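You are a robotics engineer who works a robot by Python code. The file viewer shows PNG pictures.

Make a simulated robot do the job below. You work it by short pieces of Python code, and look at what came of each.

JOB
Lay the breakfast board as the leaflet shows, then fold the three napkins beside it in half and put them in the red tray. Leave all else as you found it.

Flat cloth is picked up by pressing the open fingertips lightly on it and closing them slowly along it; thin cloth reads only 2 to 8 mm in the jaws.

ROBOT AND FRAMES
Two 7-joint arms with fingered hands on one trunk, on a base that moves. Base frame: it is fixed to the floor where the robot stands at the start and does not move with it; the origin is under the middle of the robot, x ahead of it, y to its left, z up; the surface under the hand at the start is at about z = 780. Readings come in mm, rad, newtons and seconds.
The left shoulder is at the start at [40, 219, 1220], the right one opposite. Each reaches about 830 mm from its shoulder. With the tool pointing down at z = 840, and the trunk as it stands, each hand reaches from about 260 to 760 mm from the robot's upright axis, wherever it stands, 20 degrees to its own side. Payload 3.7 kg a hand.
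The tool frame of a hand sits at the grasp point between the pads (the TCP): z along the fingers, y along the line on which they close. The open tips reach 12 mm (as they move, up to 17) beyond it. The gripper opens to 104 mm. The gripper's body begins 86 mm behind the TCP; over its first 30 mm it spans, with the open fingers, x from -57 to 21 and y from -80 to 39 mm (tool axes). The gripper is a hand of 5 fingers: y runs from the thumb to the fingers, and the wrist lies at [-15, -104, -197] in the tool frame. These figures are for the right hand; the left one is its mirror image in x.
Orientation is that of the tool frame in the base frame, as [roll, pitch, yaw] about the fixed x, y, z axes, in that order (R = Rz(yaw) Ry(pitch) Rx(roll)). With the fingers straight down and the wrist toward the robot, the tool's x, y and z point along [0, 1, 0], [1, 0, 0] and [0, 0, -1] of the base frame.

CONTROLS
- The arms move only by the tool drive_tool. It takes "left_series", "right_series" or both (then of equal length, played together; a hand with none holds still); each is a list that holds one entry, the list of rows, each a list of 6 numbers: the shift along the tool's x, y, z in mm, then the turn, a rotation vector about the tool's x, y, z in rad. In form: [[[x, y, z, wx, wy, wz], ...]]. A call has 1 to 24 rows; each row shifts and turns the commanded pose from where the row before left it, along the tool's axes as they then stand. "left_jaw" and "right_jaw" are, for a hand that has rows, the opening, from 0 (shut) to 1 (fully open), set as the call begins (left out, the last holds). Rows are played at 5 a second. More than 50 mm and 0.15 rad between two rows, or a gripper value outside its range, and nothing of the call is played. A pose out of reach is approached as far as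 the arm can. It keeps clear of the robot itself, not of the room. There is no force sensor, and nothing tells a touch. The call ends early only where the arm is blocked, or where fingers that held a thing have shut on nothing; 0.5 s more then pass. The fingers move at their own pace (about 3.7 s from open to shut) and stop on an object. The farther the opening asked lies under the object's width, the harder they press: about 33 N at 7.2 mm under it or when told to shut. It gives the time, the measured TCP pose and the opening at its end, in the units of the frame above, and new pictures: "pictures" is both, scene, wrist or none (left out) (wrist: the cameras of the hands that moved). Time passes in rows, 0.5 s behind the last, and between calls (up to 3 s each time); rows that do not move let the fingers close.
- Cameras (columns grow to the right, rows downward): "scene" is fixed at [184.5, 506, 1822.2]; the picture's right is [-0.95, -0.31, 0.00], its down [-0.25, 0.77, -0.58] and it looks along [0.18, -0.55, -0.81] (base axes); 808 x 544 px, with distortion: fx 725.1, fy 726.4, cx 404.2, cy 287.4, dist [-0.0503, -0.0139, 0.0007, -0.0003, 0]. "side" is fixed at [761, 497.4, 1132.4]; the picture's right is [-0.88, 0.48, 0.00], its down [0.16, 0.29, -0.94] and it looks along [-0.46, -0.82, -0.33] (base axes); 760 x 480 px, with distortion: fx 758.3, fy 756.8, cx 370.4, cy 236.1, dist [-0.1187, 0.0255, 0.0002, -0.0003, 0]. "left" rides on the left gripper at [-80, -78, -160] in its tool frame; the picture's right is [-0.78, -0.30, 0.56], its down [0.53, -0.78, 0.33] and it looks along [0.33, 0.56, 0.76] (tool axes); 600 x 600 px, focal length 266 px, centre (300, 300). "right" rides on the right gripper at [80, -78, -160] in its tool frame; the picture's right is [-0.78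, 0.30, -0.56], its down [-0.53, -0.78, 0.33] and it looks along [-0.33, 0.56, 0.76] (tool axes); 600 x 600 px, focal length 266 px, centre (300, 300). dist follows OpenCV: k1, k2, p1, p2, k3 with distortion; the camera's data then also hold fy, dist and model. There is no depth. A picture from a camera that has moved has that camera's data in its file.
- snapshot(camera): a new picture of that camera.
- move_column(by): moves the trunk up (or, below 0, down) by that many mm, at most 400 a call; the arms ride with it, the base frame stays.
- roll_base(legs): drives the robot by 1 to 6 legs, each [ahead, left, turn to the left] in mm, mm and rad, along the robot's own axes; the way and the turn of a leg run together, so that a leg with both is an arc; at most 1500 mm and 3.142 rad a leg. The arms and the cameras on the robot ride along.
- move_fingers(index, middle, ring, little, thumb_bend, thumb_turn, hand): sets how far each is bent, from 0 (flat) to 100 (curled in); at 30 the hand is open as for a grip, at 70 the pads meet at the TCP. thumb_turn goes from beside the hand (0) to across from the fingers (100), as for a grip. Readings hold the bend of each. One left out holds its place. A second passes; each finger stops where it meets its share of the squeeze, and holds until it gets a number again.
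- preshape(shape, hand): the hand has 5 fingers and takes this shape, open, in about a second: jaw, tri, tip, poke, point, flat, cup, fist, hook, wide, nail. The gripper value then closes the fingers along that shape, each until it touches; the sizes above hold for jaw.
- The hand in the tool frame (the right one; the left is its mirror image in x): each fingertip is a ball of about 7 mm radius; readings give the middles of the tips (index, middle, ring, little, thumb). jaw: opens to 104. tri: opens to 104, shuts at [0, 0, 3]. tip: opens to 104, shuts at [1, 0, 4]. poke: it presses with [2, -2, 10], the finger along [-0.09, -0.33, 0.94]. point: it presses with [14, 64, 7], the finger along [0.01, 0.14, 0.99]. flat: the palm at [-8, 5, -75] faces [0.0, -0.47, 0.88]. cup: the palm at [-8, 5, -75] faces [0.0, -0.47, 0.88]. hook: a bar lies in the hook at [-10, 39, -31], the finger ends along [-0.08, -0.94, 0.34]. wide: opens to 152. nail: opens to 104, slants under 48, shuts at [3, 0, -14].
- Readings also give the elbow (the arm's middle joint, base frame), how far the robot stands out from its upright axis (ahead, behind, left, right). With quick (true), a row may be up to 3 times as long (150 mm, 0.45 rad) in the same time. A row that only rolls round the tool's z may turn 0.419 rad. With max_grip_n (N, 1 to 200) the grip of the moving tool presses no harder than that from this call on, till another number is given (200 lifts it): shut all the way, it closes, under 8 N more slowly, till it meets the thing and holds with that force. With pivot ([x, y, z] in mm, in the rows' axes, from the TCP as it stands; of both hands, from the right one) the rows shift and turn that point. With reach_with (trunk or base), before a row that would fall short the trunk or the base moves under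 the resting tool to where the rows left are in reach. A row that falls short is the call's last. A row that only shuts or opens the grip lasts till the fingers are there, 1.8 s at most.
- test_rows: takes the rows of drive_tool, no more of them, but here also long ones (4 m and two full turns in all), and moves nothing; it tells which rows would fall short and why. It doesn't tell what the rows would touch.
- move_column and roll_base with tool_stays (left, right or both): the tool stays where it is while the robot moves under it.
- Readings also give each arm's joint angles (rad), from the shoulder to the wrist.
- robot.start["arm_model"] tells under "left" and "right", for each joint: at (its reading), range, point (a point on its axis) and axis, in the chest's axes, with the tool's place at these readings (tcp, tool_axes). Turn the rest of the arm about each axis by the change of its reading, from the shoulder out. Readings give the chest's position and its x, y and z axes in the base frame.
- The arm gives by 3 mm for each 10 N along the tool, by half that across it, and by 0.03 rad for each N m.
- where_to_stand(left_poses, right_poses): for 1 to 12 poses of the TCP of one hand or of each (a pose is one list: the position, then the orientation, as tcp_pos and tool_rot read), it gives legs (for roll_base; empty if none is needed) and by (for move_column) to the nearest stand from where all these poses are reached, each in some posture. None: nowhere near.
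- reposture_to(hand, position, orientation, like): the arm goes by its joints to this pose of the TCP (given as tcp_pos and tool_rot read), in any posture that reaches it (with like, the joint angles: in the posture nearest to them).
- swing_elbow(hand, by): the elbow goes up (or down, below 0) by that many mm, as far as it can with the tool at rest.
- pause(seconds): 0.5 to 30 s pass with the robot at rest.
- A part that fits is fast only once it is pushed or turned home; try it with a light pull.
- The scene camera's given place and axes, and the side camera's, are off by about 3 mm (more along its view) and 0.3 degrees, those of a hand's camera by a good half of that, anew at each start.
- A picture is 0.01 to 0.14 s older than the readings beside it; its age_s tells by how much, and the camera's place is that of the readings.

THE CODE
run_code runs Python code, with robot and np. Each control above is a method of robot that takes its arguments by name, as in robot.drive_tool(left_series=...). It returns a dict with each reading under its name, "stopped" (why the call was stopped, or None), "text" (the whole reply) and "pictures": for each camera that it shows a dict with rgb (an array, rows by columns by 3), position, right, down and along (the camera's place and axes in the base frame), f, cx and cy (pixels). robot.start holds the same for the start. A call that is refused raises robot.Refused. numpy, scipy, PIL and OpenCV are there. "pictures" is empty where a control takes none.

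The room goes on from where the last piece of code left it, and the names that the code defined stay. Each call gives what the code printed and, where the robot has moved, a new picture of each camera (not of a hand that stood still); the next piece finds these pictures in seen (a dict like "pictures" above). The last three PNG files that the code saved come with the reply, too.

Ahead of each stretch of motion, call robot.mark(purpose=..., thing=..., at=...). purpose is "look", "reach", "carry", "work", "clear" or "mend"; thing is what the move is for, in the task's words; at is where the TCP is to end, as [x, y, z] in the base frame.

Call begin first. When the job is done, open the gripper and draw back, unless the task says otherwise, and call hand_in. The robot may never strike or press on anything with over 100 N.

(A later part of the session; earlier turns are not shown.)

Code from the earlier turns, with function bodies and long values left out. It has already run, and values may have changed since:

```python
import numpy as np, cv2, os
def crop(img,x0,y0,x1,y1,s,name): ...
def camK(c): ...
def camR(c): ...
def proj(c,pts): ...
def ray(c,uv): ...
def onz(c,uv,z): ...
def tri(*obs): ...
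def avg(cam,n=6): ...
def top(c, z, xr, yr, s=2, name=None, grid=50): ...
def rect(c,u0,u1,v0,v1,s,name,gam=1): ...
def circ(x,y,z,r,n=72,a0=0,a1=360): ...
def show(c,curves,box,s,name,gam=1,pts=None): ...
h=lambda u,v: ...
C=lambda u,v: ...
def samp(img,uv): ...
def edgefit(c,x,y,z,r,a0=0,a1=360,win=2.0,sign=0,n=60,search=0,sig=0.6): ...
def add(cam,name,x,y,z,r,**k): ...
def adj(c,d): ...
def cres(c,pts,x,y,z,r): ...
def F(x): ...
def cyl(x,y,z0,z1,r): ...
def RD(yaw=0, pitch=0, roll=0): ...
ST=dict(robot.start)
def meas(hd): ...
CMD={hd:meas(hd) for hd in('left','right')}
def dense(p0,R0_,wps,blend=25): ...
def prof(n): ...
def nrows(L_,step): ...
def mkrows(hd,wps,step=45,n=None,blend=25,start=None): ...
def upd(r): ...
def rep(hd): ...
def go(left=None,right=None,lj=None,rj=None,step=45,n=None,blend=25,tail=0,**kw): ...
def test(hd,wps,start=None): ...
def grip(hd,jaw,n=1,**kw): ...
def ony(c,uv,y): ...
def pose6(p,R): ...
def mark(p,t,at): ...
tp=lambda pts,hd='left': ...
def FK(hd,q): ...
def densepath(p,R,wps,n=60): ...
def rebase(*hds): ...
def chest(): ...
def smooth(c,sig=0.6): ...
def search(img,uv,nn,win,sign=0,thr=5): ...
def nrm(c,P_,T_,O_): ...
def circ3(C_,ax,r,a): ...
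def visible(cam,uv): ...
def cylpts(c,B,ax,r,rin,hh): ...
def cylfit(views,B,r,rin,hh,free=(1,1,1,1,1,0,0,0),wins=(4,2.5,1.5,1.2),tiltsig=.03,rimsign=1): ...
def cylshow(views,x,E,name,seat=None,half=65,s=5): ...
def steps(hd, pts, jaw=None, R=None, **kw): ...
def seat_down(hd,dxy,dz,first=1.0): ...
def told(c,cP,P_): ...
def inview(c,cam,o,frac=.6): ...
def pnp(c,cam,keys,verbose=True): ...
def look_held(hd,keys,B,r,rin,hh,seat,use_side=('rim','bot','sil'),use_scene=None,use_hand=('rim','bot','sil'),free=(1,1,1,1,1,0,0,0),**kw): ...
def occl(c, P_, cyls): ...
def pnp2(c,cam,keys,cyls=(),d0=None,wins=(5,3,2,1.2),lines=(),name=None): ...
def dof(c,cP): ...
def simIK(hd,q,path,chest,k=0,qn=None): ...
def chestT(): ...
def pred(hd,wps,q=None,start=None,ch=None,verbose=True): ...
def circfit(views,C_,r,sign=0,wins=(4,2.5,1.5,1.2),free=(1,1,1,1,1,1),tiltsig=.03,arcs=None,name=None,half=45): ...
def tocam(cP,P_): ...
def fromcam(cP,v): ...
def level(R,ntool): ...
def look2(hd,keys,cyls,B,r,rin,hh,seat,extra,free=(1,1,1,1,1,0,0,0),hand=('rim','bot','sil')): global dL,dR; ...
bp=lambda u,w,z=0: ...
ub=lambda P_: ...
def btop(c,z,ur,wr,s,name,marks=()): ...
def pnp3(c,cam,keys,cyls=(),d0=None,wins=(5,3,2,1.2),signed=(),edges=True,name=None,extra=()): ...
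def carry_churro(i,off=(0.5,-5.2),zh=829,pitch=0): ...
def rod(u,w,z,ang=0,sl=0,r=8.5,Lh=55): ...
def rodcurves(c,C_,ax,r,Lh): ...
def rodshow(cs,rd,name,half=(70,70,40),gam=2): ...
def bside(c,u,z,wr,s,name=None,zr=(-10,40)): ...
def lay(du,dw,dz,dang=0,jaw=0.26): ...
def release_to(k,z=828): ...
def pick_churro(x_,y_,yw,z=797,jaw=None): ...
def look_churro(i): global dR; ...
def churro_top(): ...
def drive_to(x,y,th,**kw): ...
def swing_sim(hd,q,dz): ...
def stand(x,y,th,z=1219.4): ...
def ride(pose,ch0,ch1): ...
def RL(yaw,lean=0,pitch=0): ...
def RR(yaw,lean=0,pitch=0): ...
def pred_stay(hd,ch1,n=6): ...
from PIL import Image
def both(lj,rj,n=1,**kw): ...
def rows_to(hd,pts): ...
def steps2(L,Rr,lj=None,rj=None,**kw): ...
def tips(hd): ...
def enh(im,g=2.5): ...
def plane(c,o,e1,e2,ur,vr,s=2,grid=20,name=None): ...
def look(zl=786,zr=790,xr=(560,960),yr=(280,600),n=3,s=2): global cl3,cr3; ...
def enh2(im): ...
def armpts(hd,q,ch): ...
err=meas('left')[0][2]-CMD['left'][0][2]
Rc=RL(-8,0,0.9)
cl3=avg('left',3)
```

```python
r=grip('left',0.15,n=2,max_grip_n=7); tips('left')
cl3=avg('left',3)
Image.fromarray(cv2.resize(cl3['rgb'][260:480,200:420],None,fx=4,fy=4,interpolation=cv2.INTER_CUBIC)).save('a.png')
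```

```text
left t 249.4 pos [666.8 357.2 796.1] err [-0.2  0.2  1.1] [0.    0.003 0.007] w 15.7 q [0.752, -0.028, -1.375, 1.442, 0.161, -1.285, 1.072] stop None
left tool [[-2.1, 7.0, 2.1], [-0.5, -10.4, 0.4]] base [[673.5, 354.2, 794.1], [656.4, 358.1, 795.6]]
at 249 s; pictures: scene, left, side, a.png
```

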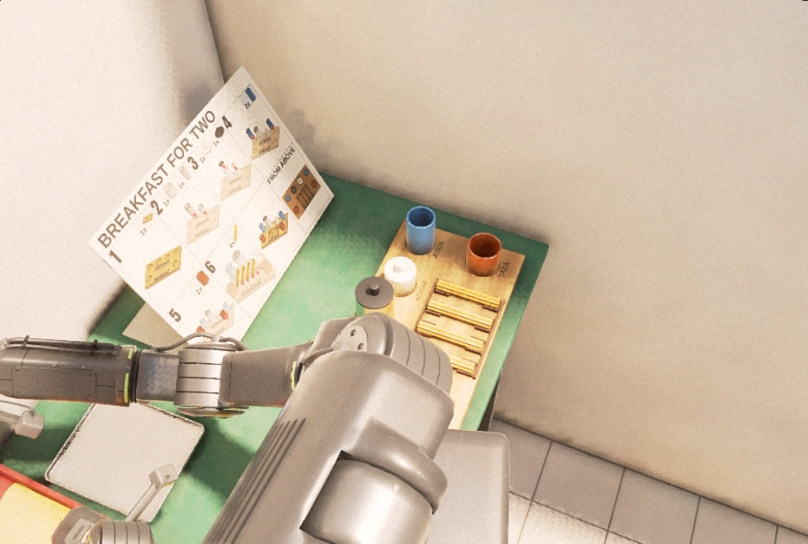

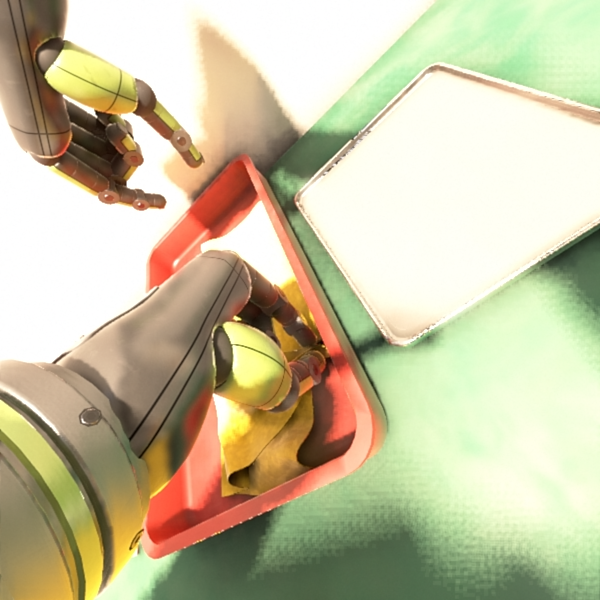

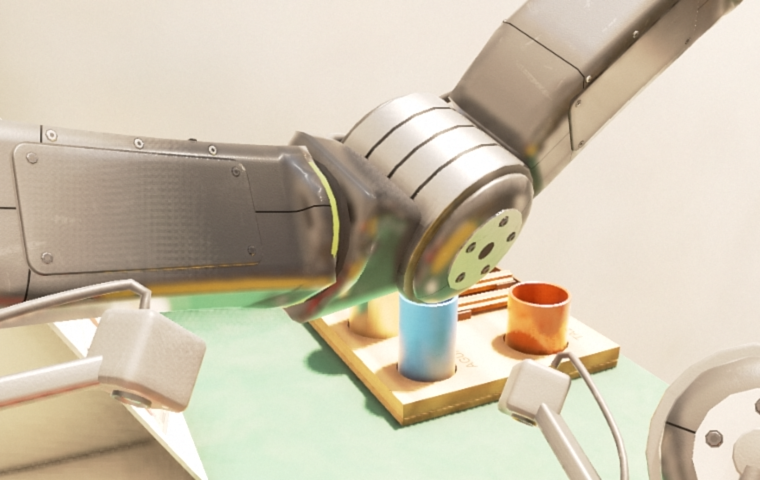

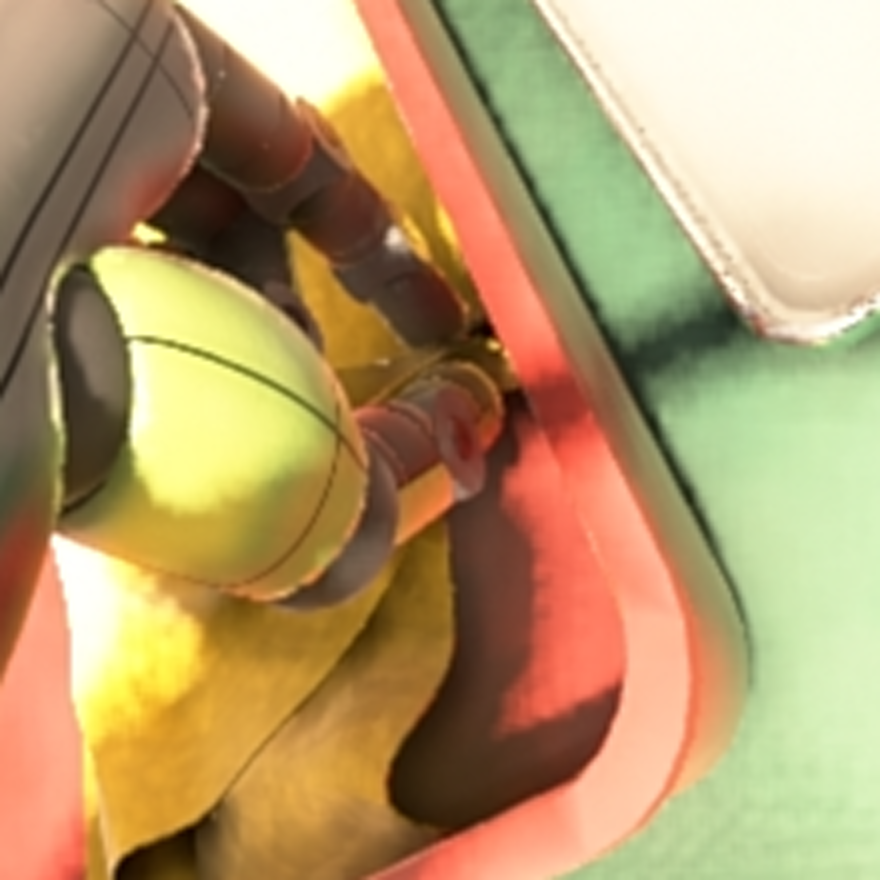

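```python
r=grip('left',0,n=3,max_grip_n=8); tips('left')
r=steps2([(667,357,797),(667,357,801),(667,358,810),(666,360,822),(665,363,835)],None,0,max_grip_n=9); tips('left')
look(787,790,xr=(580,940),yr=(290,530),s=2.6)
Image.fromarray(cv2.resize(cl3['rgb'][260:480,200:420],None,fx=4,fy=4,interpolation=cv2.INTER_CUBIC)).save('a.png')
```

```text
left t 250.2 pos [666.6 357.  796.7] err [-0.4  0.   1.7] [0.    0.003 0.007] w 11.4 q [0.754, -0.03, -1.375, 1.443, 0.161, -1.286, 1.072] stop None
left tool [[-2.1, 7.0, 2.1], [-0.5, -10.4, 0.4]] base [[673.3, 354.0, 794.7], [656.2, 357.9, 796.2]]
left t 251.6 pos [665.3 363.3 836.2] err [0.3 0.3 1.2] [0.    0.003 0.007] w 8.8 q [0.789, -0.009, -1.33, 1.555, 0.204, -1.391, 1.042] stop None
left tool [[-2.1, 5.9, 2.7], [-1.0, -8.9, 2.1]] base [[670.9, 360.4, 833.6], [656.4, 363.5, 834.0]]
at 252 s; pictures: scene, left, side, b.png, a.png
```

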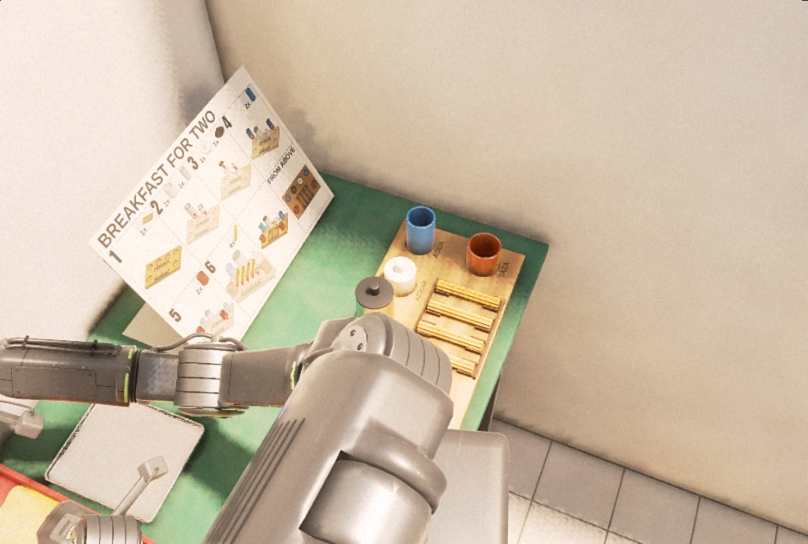

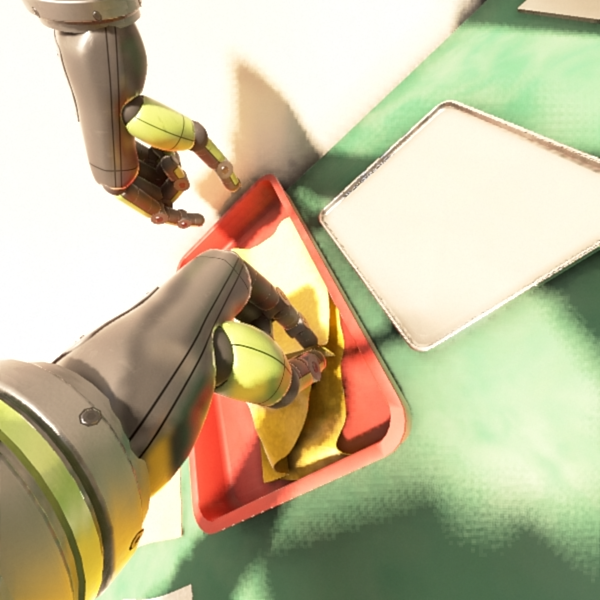

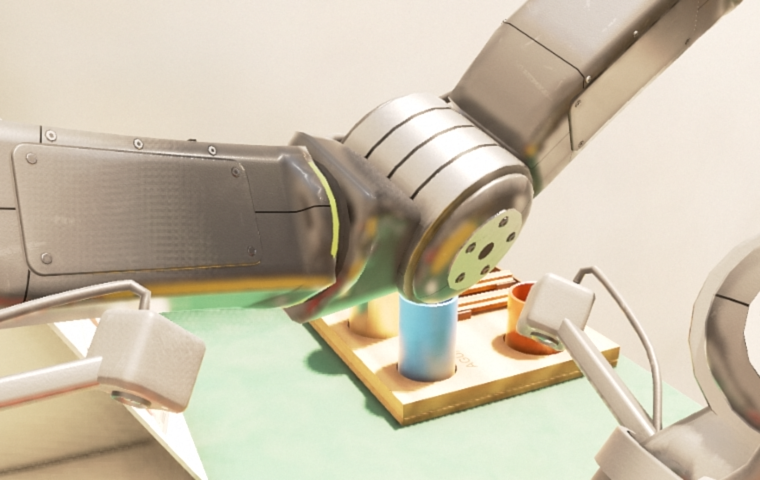

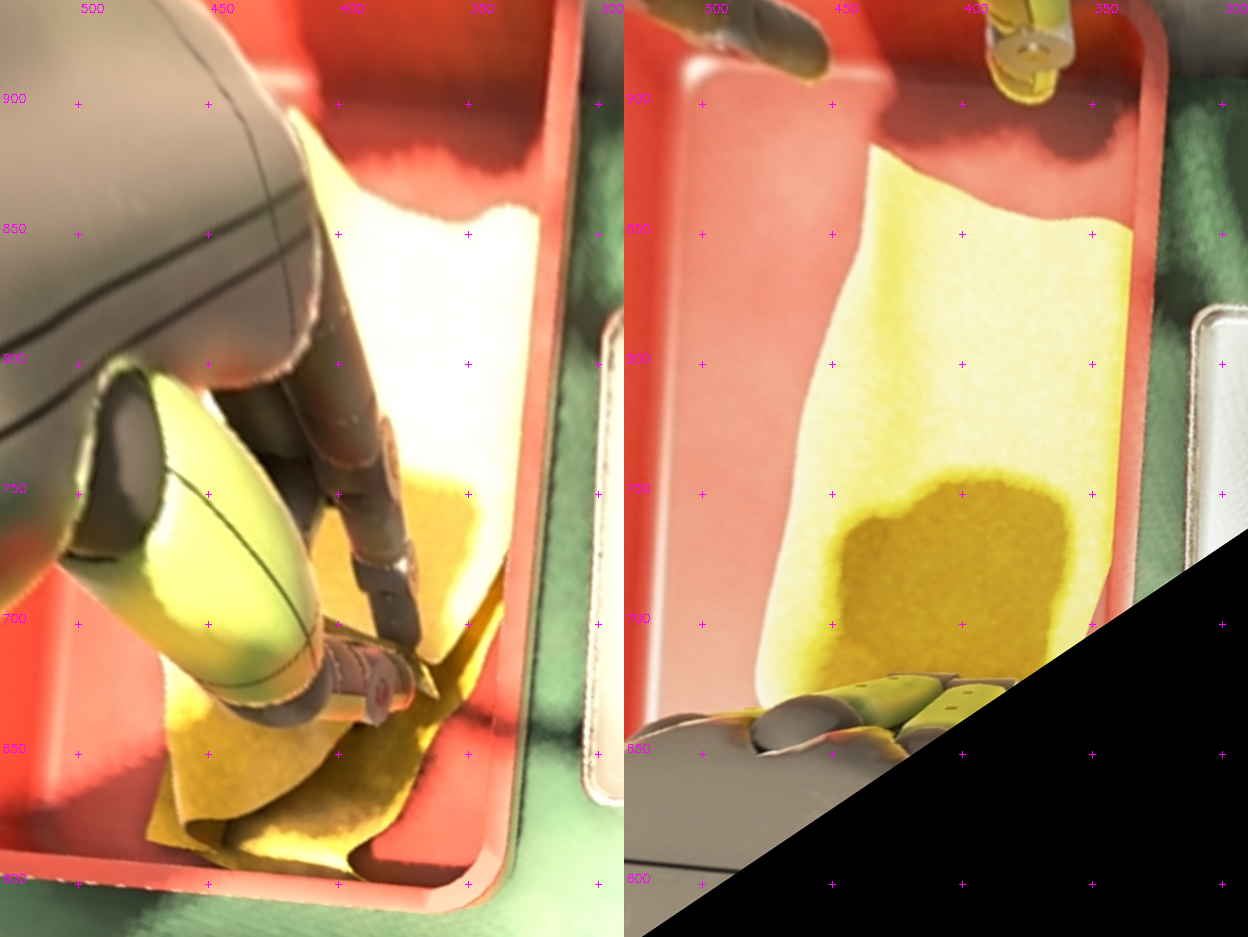

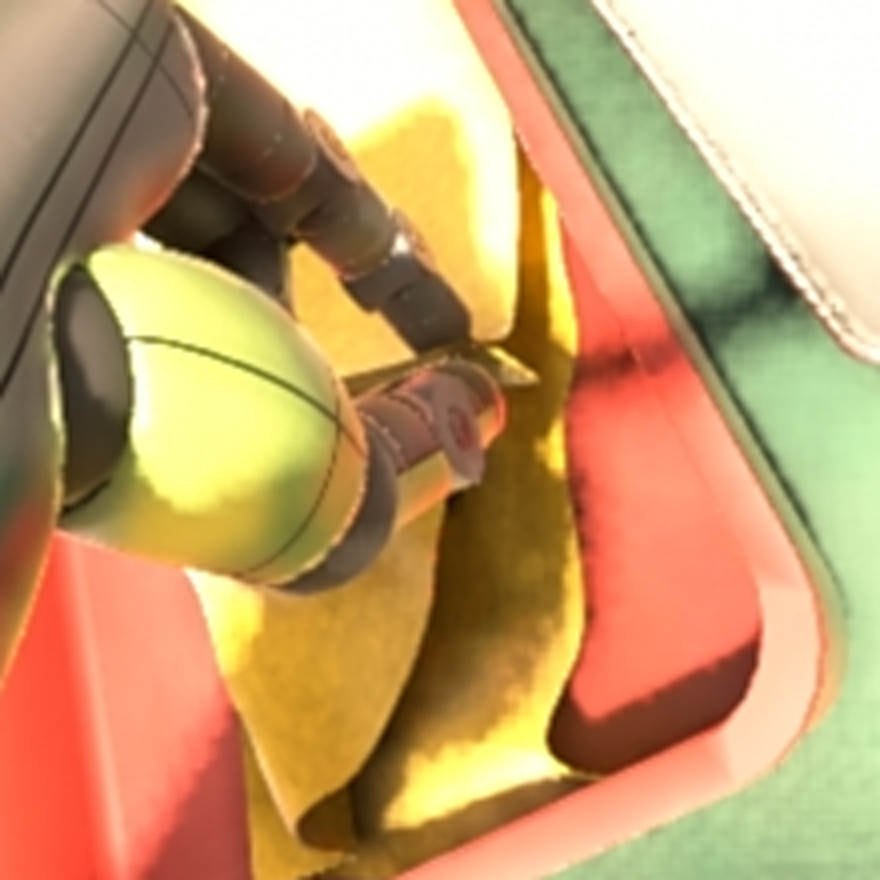

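```python
Lw=[((690,385,920),RL(-15,0,10)),((725,430,1020),RL(-25,0,25)),((735,460,1080),RL(-30,0,32))]
pred('left',Lw)
Lw2=[((690,385,920),RL(-30,5,5)),((725,430,1020),RL(-60,15,10)),((735,460,1080),RL(-80,25,10))]
pred('left',Lw2)
```

```text
[690. 385. 920.] q [ 0.9   0.11 -1.27  1.75  0.26 -1.36  0.93] elb [ 448.  697. 1026.] ey 655.0 697.0 ez 1000.0 margin j2 0.39 res 0.0
[ 725.  430. 1020.] q [ 1.    0.32 -1.14  1.91  0.39 -1.1   0.77] elb [ 443.  766. 1060.] ey 697.0 766.0 ez 1026.0 margin j2 0.51 res 0.0
[ 735.  460. 1080.] q [ 1.06  0.45 -1.06  1.96  0.55 -0.94  0.67] elb [ 434.  804. 1086.] ey 766.0 804.0 ez 1060.0 margin j4 0.56 res 0.0
[690. 385. 920.] q [ 0.98  0.12 -1.28  1.7   0.48 -1.28  0.66] elb [ 462.  704. 1048.] ey 655.0 704.0 ez 1000.0 margin j2 0.39 res 0.0
[ 725.  430. 1020.] q [ 1.2   0.31 -1.2   1.71  0.99 -1.04 -0.01] elb [ 472.  768. 1116.] ey 704.0 768.0 ez 1048.0 margin j2 0.52 res 0.0
[ 735.  460. 1080.] q [ 1.3   0.4  -1.12  1.67  1.34 -1.01 -0.56] elb [ 466.  794. 1147.] ey 768.0 794.0 ez 1116.0 margin j2 0.71 res 0.0
at 252 s; pictures: none, as the robot has not moved
```

```python
rebase()
mark('mend','yellow napkin',(725,450,1060))
Lw=[((685,385,920),RL(-18,2,10)),((715,430,1015),RL(-30,5,22)),((725,450,1060),RL(-36,7,26))]
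r=go(left=Lw,n=10,blend=30); tips('left'); print(ST['left_elbow'])
cl3=avg('left',3); cr3=avg('right',3)
Image.fromarray(cv2.resize(cr3['rgb'],None,fx=1.6,fy=1.6,interpolation=cv2.INTER_CUBIC)).save('a.png')
```

```text
left t 254.7 pos [ 724.4  449.5 1058.4] err [-0.6 -0.5 -1.6] [-0.005 -0.    -0.002] w 9.1 q [1.114, 0.419, -1.141, 1.958, 0.569, -1.028, 0.6] stop None
left tool [[-2.4, 6.8, 2.5], [-1.0, -8.9, 2.1]] base [[729.1, 443.5, 1058.9], [718.3, 453.0, 1052.5]]
[443.0, 796.1, 1095.8]
at 255 s; pictures: scene, left, side, a.png
```

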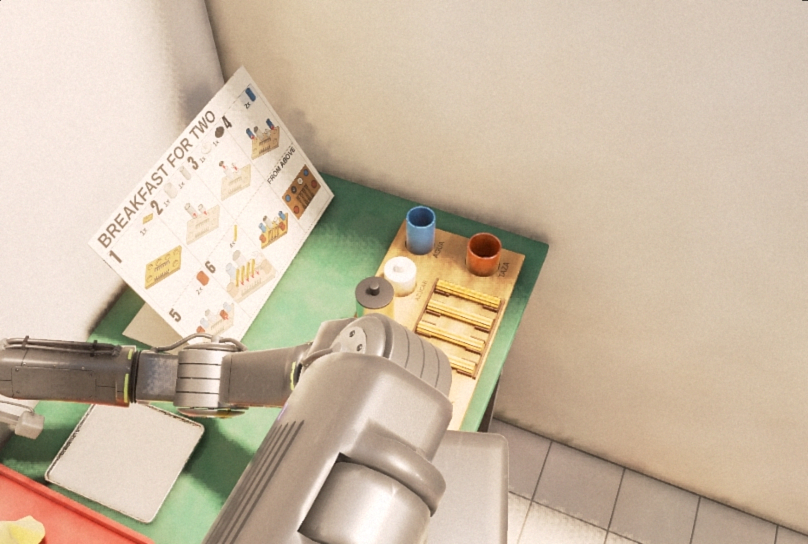

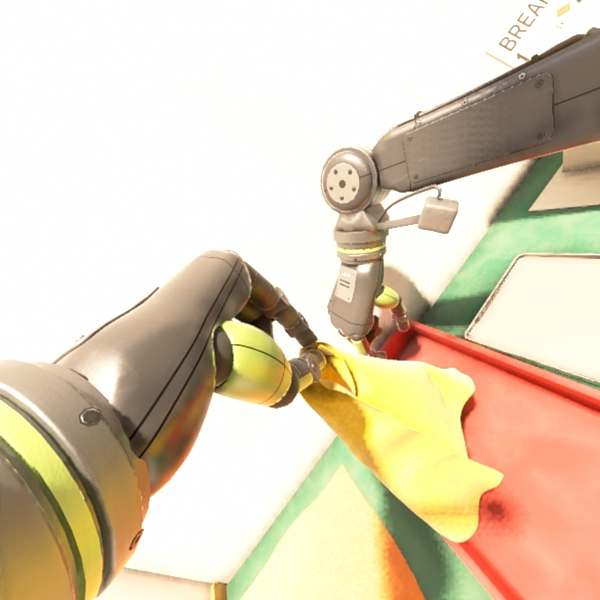

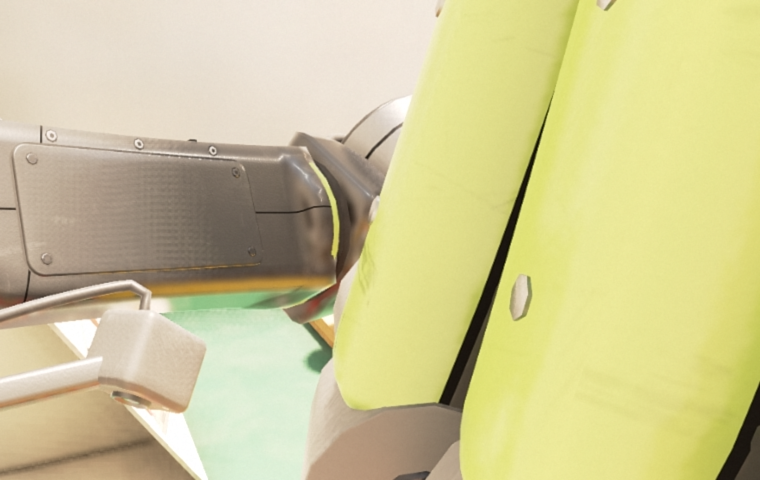

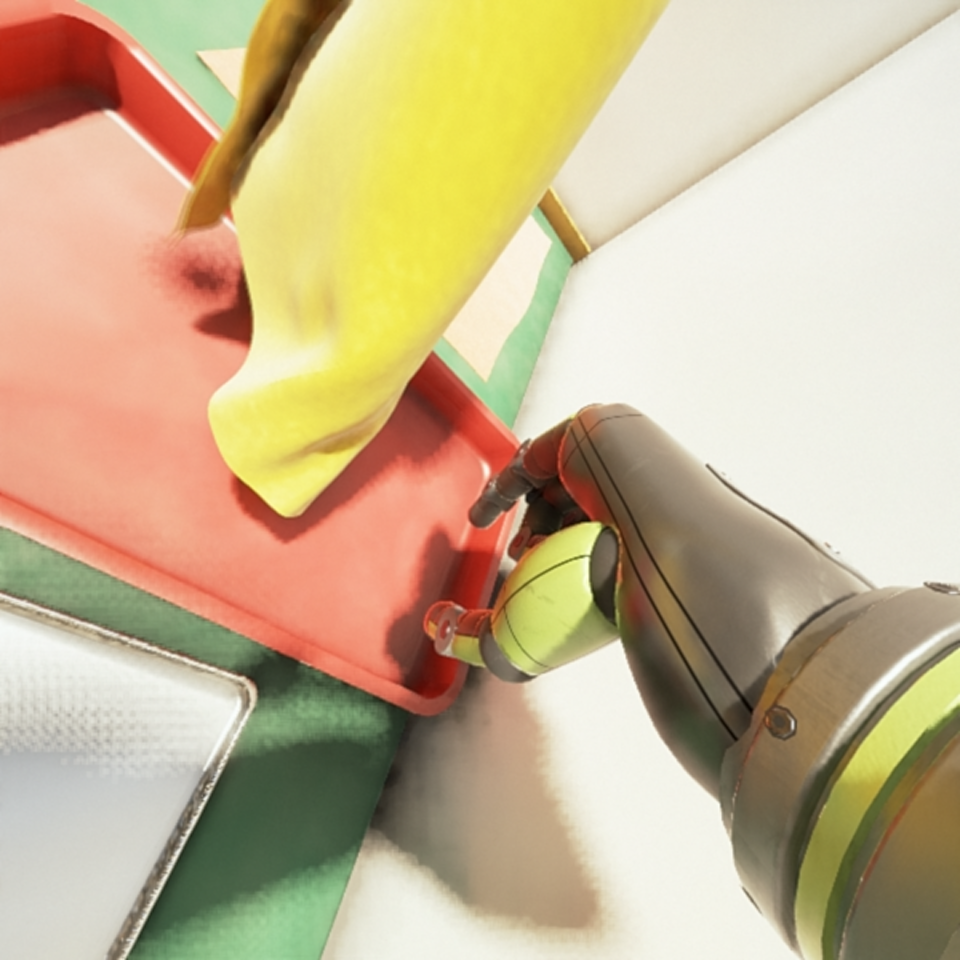

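```python
cl3=avg('left',8); cr3=avg('right',8); cs=avg('scene',4)
Image.fromarray(enh(cv2.resize(cl3['rgb'][320:560,280:520],None,fx=4.5,fy=4.5,interpolation=cv2.INTER_CUBIC),2.2)).save('a.png')
Image.fromarray(enh(cv2.resize(cr3['rgb'][0:340,90:430],None,fx=3.2,fy=3.2,interpolation=cv2.INTER_CUBIC),2.2)).save('b.png')
print(cl3['position'],cr3['position'])
for nm,a,b in (('C4',(503,477),(110,146)),('tipA',(470,385),(182,323)),('lobe',(462,410),(131,255))):
    ra=ray(cl3,a)[0]; rb=ray(cr3,b)[0]; pa=np.array(cl3['position'])+[0,3,0]; pb=np.array(cr3['position'])-[5,5,4]
    t=np.linalg.lstsq(np.c_[ra,-rb],pb-pa,rcond=None)[0]; print(nm,(pa+t[0]*ra).round(),(pb+t[1]*rb).round())
```

```text
[ 556.8  449.  1158.3] [ 733.6  309.7 1019.7]
C4 [681. 440. 838.] [684. 443. 839.]
tipA [765. 365. 803.] [784. 375. 812.]
lobe [742. 403. 833.] [730. 392. 828.]
at 256 s; pictures: a.png, b.png
```

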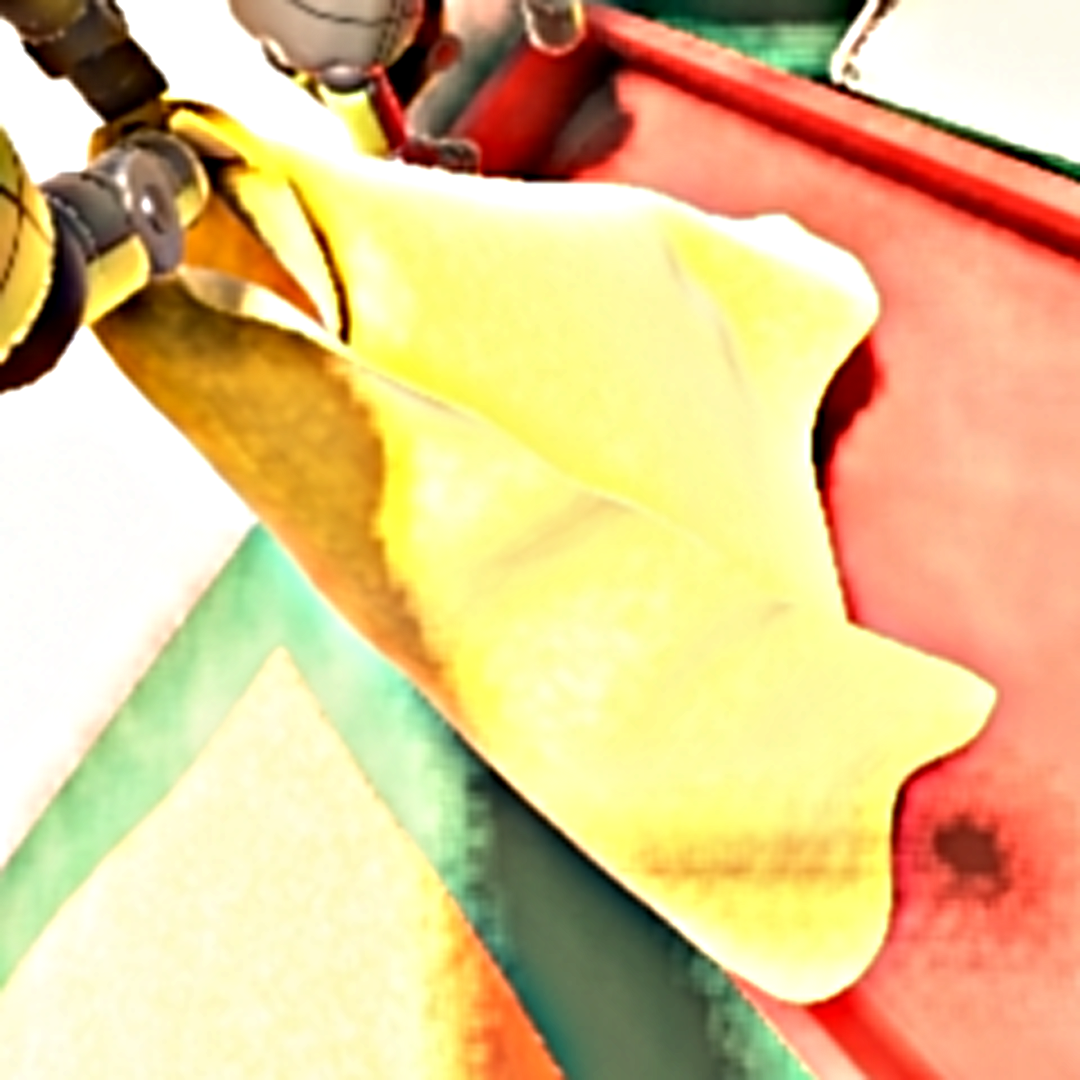

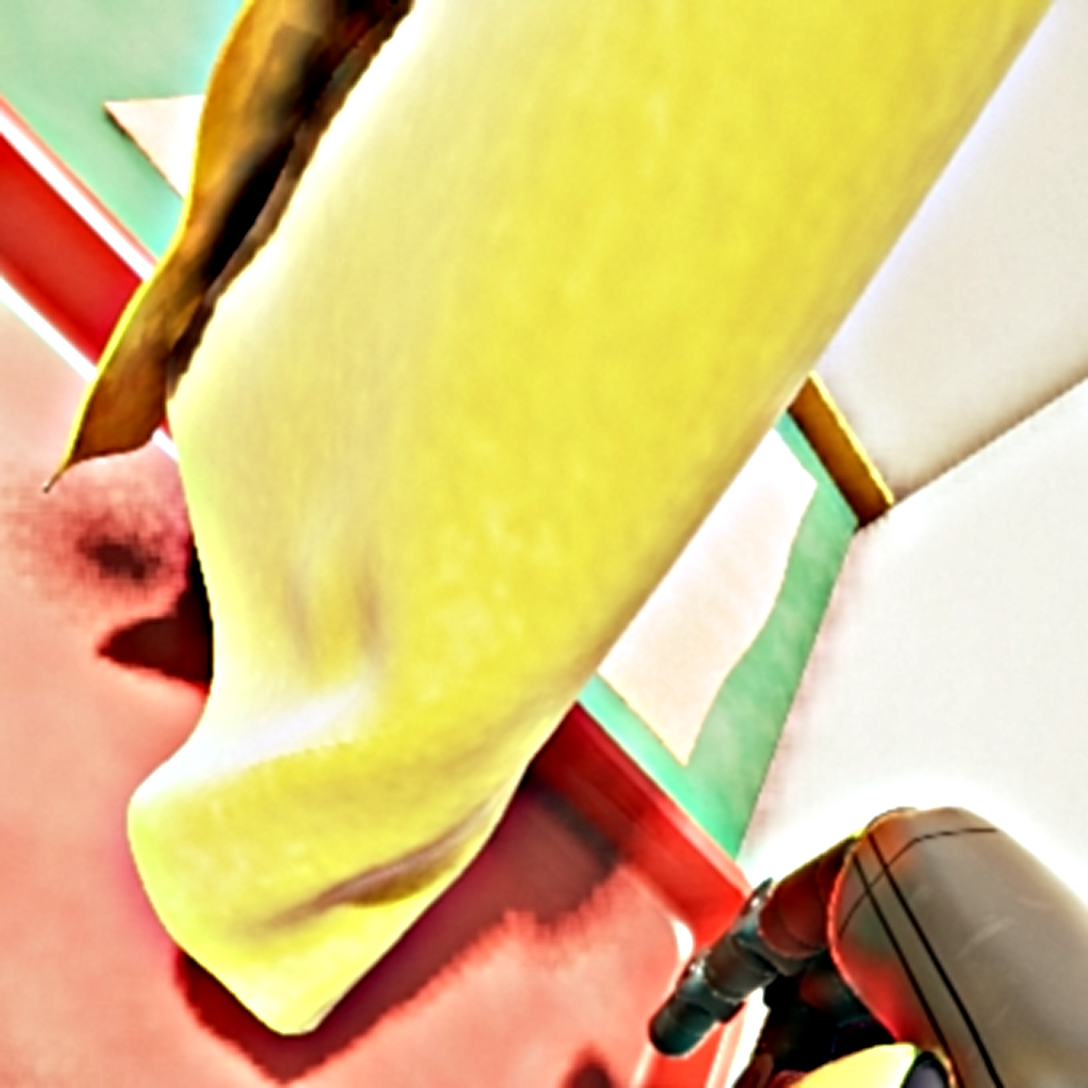

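```python
def curve(pts,n=200):
    pts=np.array(pts,float); d=np.r_[0,np.cumsum(np.linalg.norm(np.diff(pts,axis=0),axis=1))]; s=np.linspace(0,d[-1],n)
    return np.c_[np.interp(s,d,pts[:,0]),np.interp(s,d,pts[:,1])]
def match(ca,cb,A,B,oa,ob):
    pa=np.array(ca['position'])+oa; pb=np.array(cb['position'])+ob; RB=ray(cb,curve(B)); out=[]
    for a in A:
        ra=ray(ca,a)[0]; best=None
        for rb in RB:
            t=np.linalg.lstsq(np.c_[ra,-rb],pb-pa,rcond=None)[0]; u,v=pa+t[0]*ra,pb+t[1]*rb; e=np.linalg.norm(u-v)
            if best is None or e<best[0]: best=(e,v)
        out.append(best); print(a,best[1].round(),round(best[0],1))
    return out
A=[(280+x/4.5,320+y/4.5) for x,y in [(997,692),(930,652),(848,622),(740,560),(610,497),(470,418)]]
B=[(90+x/3.2,y/3.2) for x,y in [(45,490),(65,455),(95,380),(150,275),(188,215),(203,120),(220,50),(245,0)]]
A=[tuple(np.round(a,1)) for a in A]
# right-told frame
match(cl3,cr3,A,B,np.array([5,8,4]),np.zeros(3))
A2=[tuple(np.round((280+x/4.5,320+y/4.5),1)) for x,y in [(975,738),(905,780),(893,850)]]
B2=[(90+x/3.2,y/3.2) for x,y in [(45,490),(75,462),(140,448),(165,420)]]
match(cl3,cr3,A2,B2,np.array([5,8,4]),np.zeros(3))
for lean,yaw in ((-40,0),(-50,0),(-45,15)):
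    print(lean,yaw); pred('right',[((800,330,900),RR(55,-5)),((700,360,885),RR(yaw+5,lean+5)),((688,400,872),RR(yaw,lean)),((688,455,860),None)])
```

```text
(np.float64(501.6), np.float64(473.8)) [689. 443. 839.] 0.2
(np.float64(486.7), np.float64(464.9)) [690. 445. 867.] 0.0
(np.float64(468.4), np.float64(458.2)) [690. 450. 895.] 0.0
(np.float64(444.4), np.float64(444.4)) [688. 452. 935.] 1.1
(np.float64(415.6), np.float64(430.4)) [690. 446. 939.] 21.4
(np.float64(384.4), np.float64(412.9)) [693. 437. 944.] 45.1
(np.float64(496.7), np.float64(484.0)) [689. 453. 839.] 0.0
(np.float64(481.1), np.float64(493.3)) [694. 469. 842.] 0.0
(np.float64(478.4), np.float64(508.9)) [692. 481. 837.] 0.3
-40 0
[800. 330. 900.] q [ 0.61  0.35 -0.17  1.46  0.84 -1.5  -0.49] elb [509. 138. 985.] ey 138.0 174.0 ez 985.0 margin j6 0.51 res 0.0
[700. 360. 885.] q [ 0.07  0.06  0.1   2.04  0.51 -1.36  0.36] elb [348. 187. 905.] ey 138.0 187.0 ez 905.0 margin j2 0.47 res 0.0
[688. 400. 872.] q [-0.01 -0.06  0.05  2.04  0.4  -1.23  0.42] elb [315. 222. 903.] ey 187.0 222.0 ez 902.0 margin j2 0.34 res 0.0
[688. 455. 860.] q [ 0.01 -0.16 -0.05  1.96  0.25 -1.15  0.44] elb [312. 256. 907.] ey 222.0 256.0 ez 903.0 margin j2 0.24 res 0.0
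-50 0
[800. 330. 900.] q [ 0.61  0.35 -0.17  1.46  0.84 -1.5  -0.49] elb [509. 138. 985.] ey 138.0 174.0 ez 985.0 margin j6 0.51 res 0.0
[700. 360. 885.] q [ 0.04  0.04  0.2   1.98  0.7  -1.3   0.29] elb [337. 191. 904.] ey 138.0 191.0 ez 904.0 margin j2 0.44 res 0.0
[688. 400. 872.] q [-0.04 -0.1   0.15  1.99  0.61 -1.16  0.32] elb [303. 228. 903.] ey 191.0 228.0 ez 902.0 margin j2 0.30 res 0.0
[688. 455. 860.] q [-0.03 -0.2   0.06  1.92  0.47 -1.07  0.33] elb [300. 263. 908.] ey 228.0 263.0 ez 903.0 margin j2 0.20 res 0.0
-45 15
[800. 330. 900.] q [ 0.61  0.35 -0.17  1.46  0.84 -1.5  -0.49] elb [509. 138. 985.] ey 138.0 174.0 ez 985.0 margin j6 0.51 res 0.0
[700. 360. 885.] q [ 0.16  0.16  0.14  1.86  0.84 -1.42  0.14] elb [380. 164. 913.] ey 138.0 164.0 ez 913.0 margin j6 0.51 res 0.0
[688. 400. 872.] q [ 0.08  0.04  0.11  1.89  0.76 -1.31  0.19] elb [350. 195. 905.] ey 164.0 195.0 ez 905.0 margin j2 0.44 res 0.0
[688. 455. 860.] q [ 0.1  -0.05  0.01  1.82  0.64 -1.23  0.21] elb [350. 228. 906.] ey 195.0 228.0 ez 905.0 margin j2 0.35 res 0.0
at 256 s; pictures: none, as the robot has not moved
```

```python
pin=np.array([729,456,1060.])
for nm,uv in (('C2?',(142.5,126.5)),('edge1',(158,92)),('edge2',(180,60)),('edge3',(200,25)),('below',(152,170)),('below2',(156,210)),('inner',(166,85))):
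    r_=ray(cr3,uv)[0]; o=np.array(cr3['position'])
    print(nm,[( (o+r_*(y-o[1])/r_[1]).round().tolist(), round(float(np.linalg.norm(o+r_*(y-o[1])/r_[1]-pin)))) for y in (420,435,450,465)])
c=avg('right',12)
g=c['rgb'][0:180,90:240].astype(float); g=(255*(g/255)**0.5).astype(np.uint8)
Image.fromarray(cv2.resize(g,None,fx=6,fy=6,interpolation=cv2.INTER_CUBIC)).save('a.png')
Image.fromarray(cv2.resize(cs['rgb'][470:544,0:120],None,fx=7,fy=7,interpolation=cv2.INTER_CUBIC)).save('b.png')
```

```text
C2? [([707.0, 420.0, 905.0], 161), ([703.0, 435.0, 889.0], 174), ([699.0, 450.0, 873.0], 189), ([696.0, 465.0, 858.0], 205)]
edge1 [([706.0, 420.0, 926.0], 141), ([703.0, 435.0, 913.0], 151), ([699.0, 450.0, 900.0], 163), ([695.0, 465.0, 887.0], 176)]
edge2 [([708.0, 420.0, 943.0], 124), ([705.0, 435.0, 933.0], 131), ([701.0, 450.0, 923.0], 140), ([698.0, 465.0, 912.0], 151)]
edge3 [([709.0, 420.0, 958.0], 110), ([706.0, 435.0, 950.0], 115), ([702.0, 450.0, 941.0], 122), ([699.0, 465.0, 933.0], 131)]
below [([718.0, 420.0, 885.0], 179), ([716.0, 435.0, 867.0], 195), ([714.0, 450.0, 848.0], 212), ([712.0, 465.0, 830.0], 231)]
below2 [([730.0, 420.0, 857.0], 206), ([730.0, 435.0, 835.0], 226), ([729.0, 450.0, 813.0], 247), ([729.0, 465.0, 791.0], 269)]
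inner [([708.0, 420.0, 931.0], 136), ([704.0, 435.0, 919.0], 145), ([701.0, 450.0, 907.0], 156), ([697.0, 465.0, 895.0], 169)]
at 256 s; pictures: a.png, b.png
```

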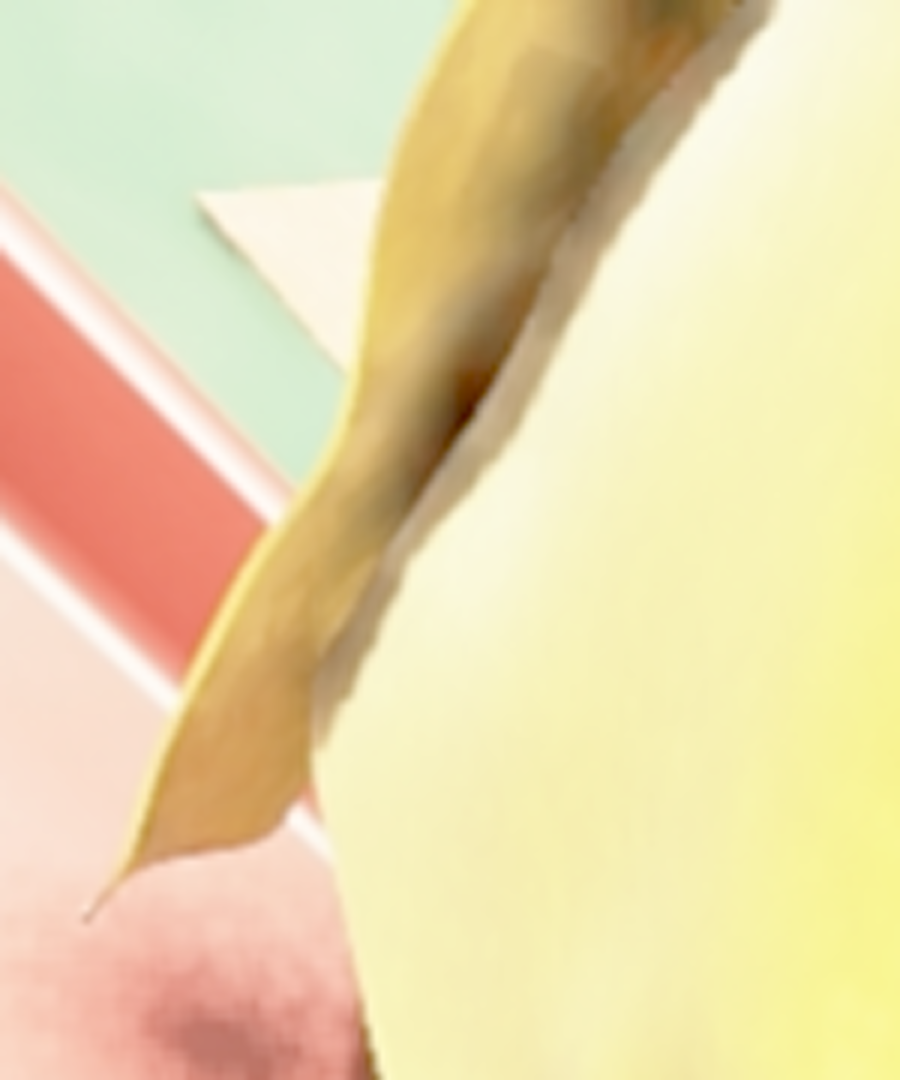

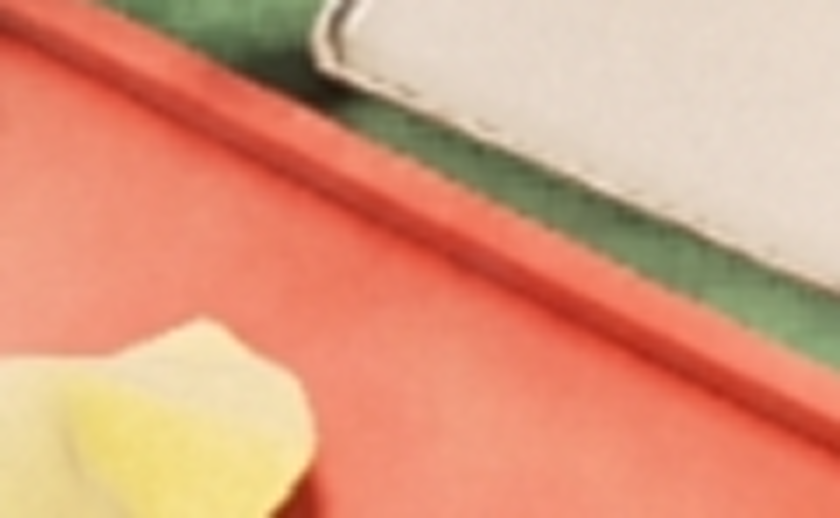

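```python
Rg=RR(-20,-45)
g=np.array([688,455,857.]); pre=g-Rg[:,2]*38+[0,0,-12]
print(Rg.round(2),pre)
Rw=[((825,340,895),RR(72,6)),((760,315,900),RR(38,-14)),((685,350,892),RR(0,-34)),((668,395,880),RR(-16,-43)),(pre,Rg)]
q,p=pred('right',Rw+[(g,Rg)])
test('right',Rw+[(g,Rg)])
for w in Rw: 
    P,R=np.array(w[0]),w[1]; print('knuckle',(P+R@[15,60,-50]).round(),'little',(P+R@[-55,25,-50]).round(),'cam',(P+R@[80,-78,-160]).round(),'wrist',(P+R@[-15,-104,-197]).round())
```

```text
[[ 0.24  0.94  0.24]
 [ 0.66 -0.34  0.66]
 [ 0.71  0.   -0.71]] [678.80989902 429.75040507 871.87005769]
[825. 340. 895.] q [ 0.69  0.35 -0.26  1.34  0.89 -1.44 -0.84] elb [ 527.  144. 1001.] ey 144.0 174.0 ez 1001.0 margin j6 0.57 res 0.0
[760. 315. 900.] q [ 0.43  0.34 -0.04  1.7   0.78 -1.53 -0.16] elb [465. 128. 956.] ey 128.0 144.0 ez 956.0 margin j6 0.48 res 0.0
[685. 350. 892.] q [ 0.01  0.04  0.1   2.14  0.41 -1.38  0.43] elb [328. 191. 903.] ey 128.0 191.0 ez 903.0 margin j4 0.37 res 0.0
[668. 395. 880.] q [-0.17 -0.23  0.02  2.19  0.11 -1.11  0.59] elb [253. 263. 912.] ey 191.0 263.0 ez 902.0 margin j2 0.17 res 0.0
[679. 430. 872.] q [-0.17 -0.35 -0.03  2.1  -0.03 -0.99  0.64] elb [248. 299. 923.] ey 263.0 299.0 ez 912.0 margin j2 0.05 res 0.0
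[688. 455. 857.] q [-0.14 -0.37 -0.06  2.   -0.09 -0.91  0.68] elb [255. 308. 925.] ey 299.0 308.0 ez 923.0 margin j2 0.03 res 0.0
every row is in reach
right fingertips at the last pose, as now bent (base frame): [[715.0, 449.0, 854.0], [672.0, 420.0, 884.0], [662.0, 405.0, 878.0], [657.0, 393.0, 875.0], [664.0, 467.0, 854.0]]
knuckle [824. 403. 943.] little [880. 348. 950.] cam [ 709.  296. 1046.] wrist [ 787.  243. 1092.]
knuckle [806. 354. 952.] little [820. 279. 935.] cam [ 675.  298. 1075.] wrist [ 716.  202. 1088.]
knuckle [745. 334. 942.] little [710. 276. 903.] cam [ 607.  327. 1069.] wrist [ 581.  227. 1047.]
knuckle [719. 356. 927.] little [672. 317. 879.] cam [ 579.  368. 1052.] wrist [ 528.  284. 1014.]
knuckle [727. 386. 918.] little [677. 351. 868.] cam [ 586.  403. 1042.] wrist [ 530.  324. 1001.]
at 256 s; pictures: scene, side
```

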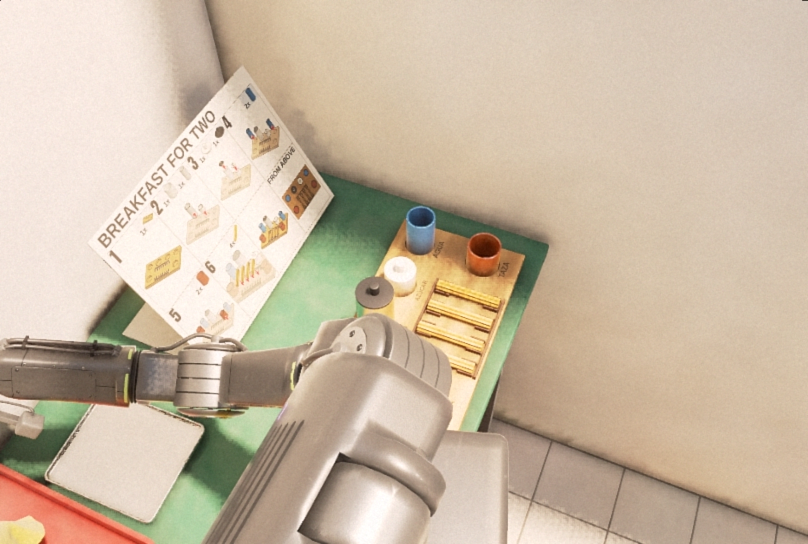

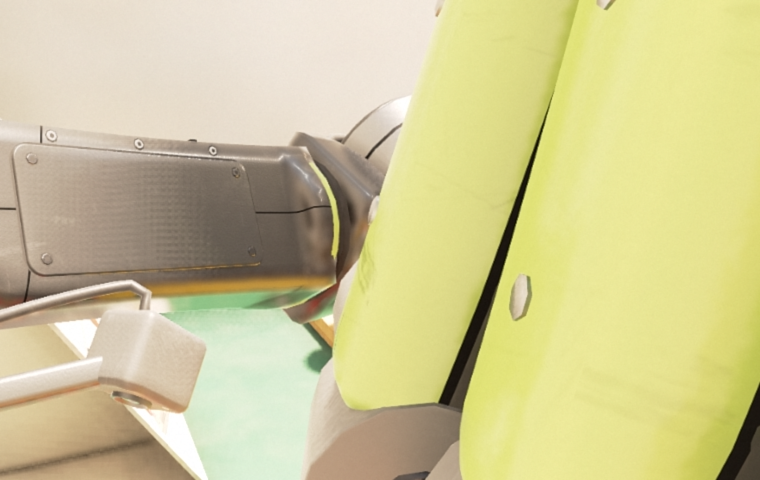

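```python
rebase('right')
Rg=RR(-8,-48)
pre=np.array([683,418,872.])
mark('mend','yellow napkin',(688,455,857))
Rw=[((825,340,895),RR(72,6)),((760,315,900),RR(38,-14)),((690,345,892),RR(3,-36)),((678,390,880),RR(-6,-46)),(pre,Rg)]
r=go(right=Rw,rj=0.27,blend=30); tips('right'); print(ST['right_elbow'])
cl3=avg('left',4); cr3=avg('right',4)
Image.fromarray(cv2.resize(cl3['rgb'][320:560,320:560],None,fx=4,fy=4,interpolation=cv2.INTER_CUBIC)).save('a.png')
Image.fromarray(cv2.resize(cr3['rgb'][200:440,160:400],None,fx=4,fy=4,interpolation=cv2.INTER_CUBIC)).save('b.png')
```

```text
right t 260.0 pos [683.8 417.6 871.5] err [ 0.8 -0.4 -0.5] [ 0.     0.002 -0.005] w 27.0 q [-0.084, 0.136, -0.166, 2.058, 0.323, -0.958, 0.862] stop None
right tool [[1.3, 20.8, 4.5], [-0.2, -21.5, 3.9]] base [[705.0, 418.8, 869.4], [662.9, 423.4, 868.8]]
[303.1, 159.1, 903.9]
at 260 s; pictures: scene, right, side, a.png, b.png
```

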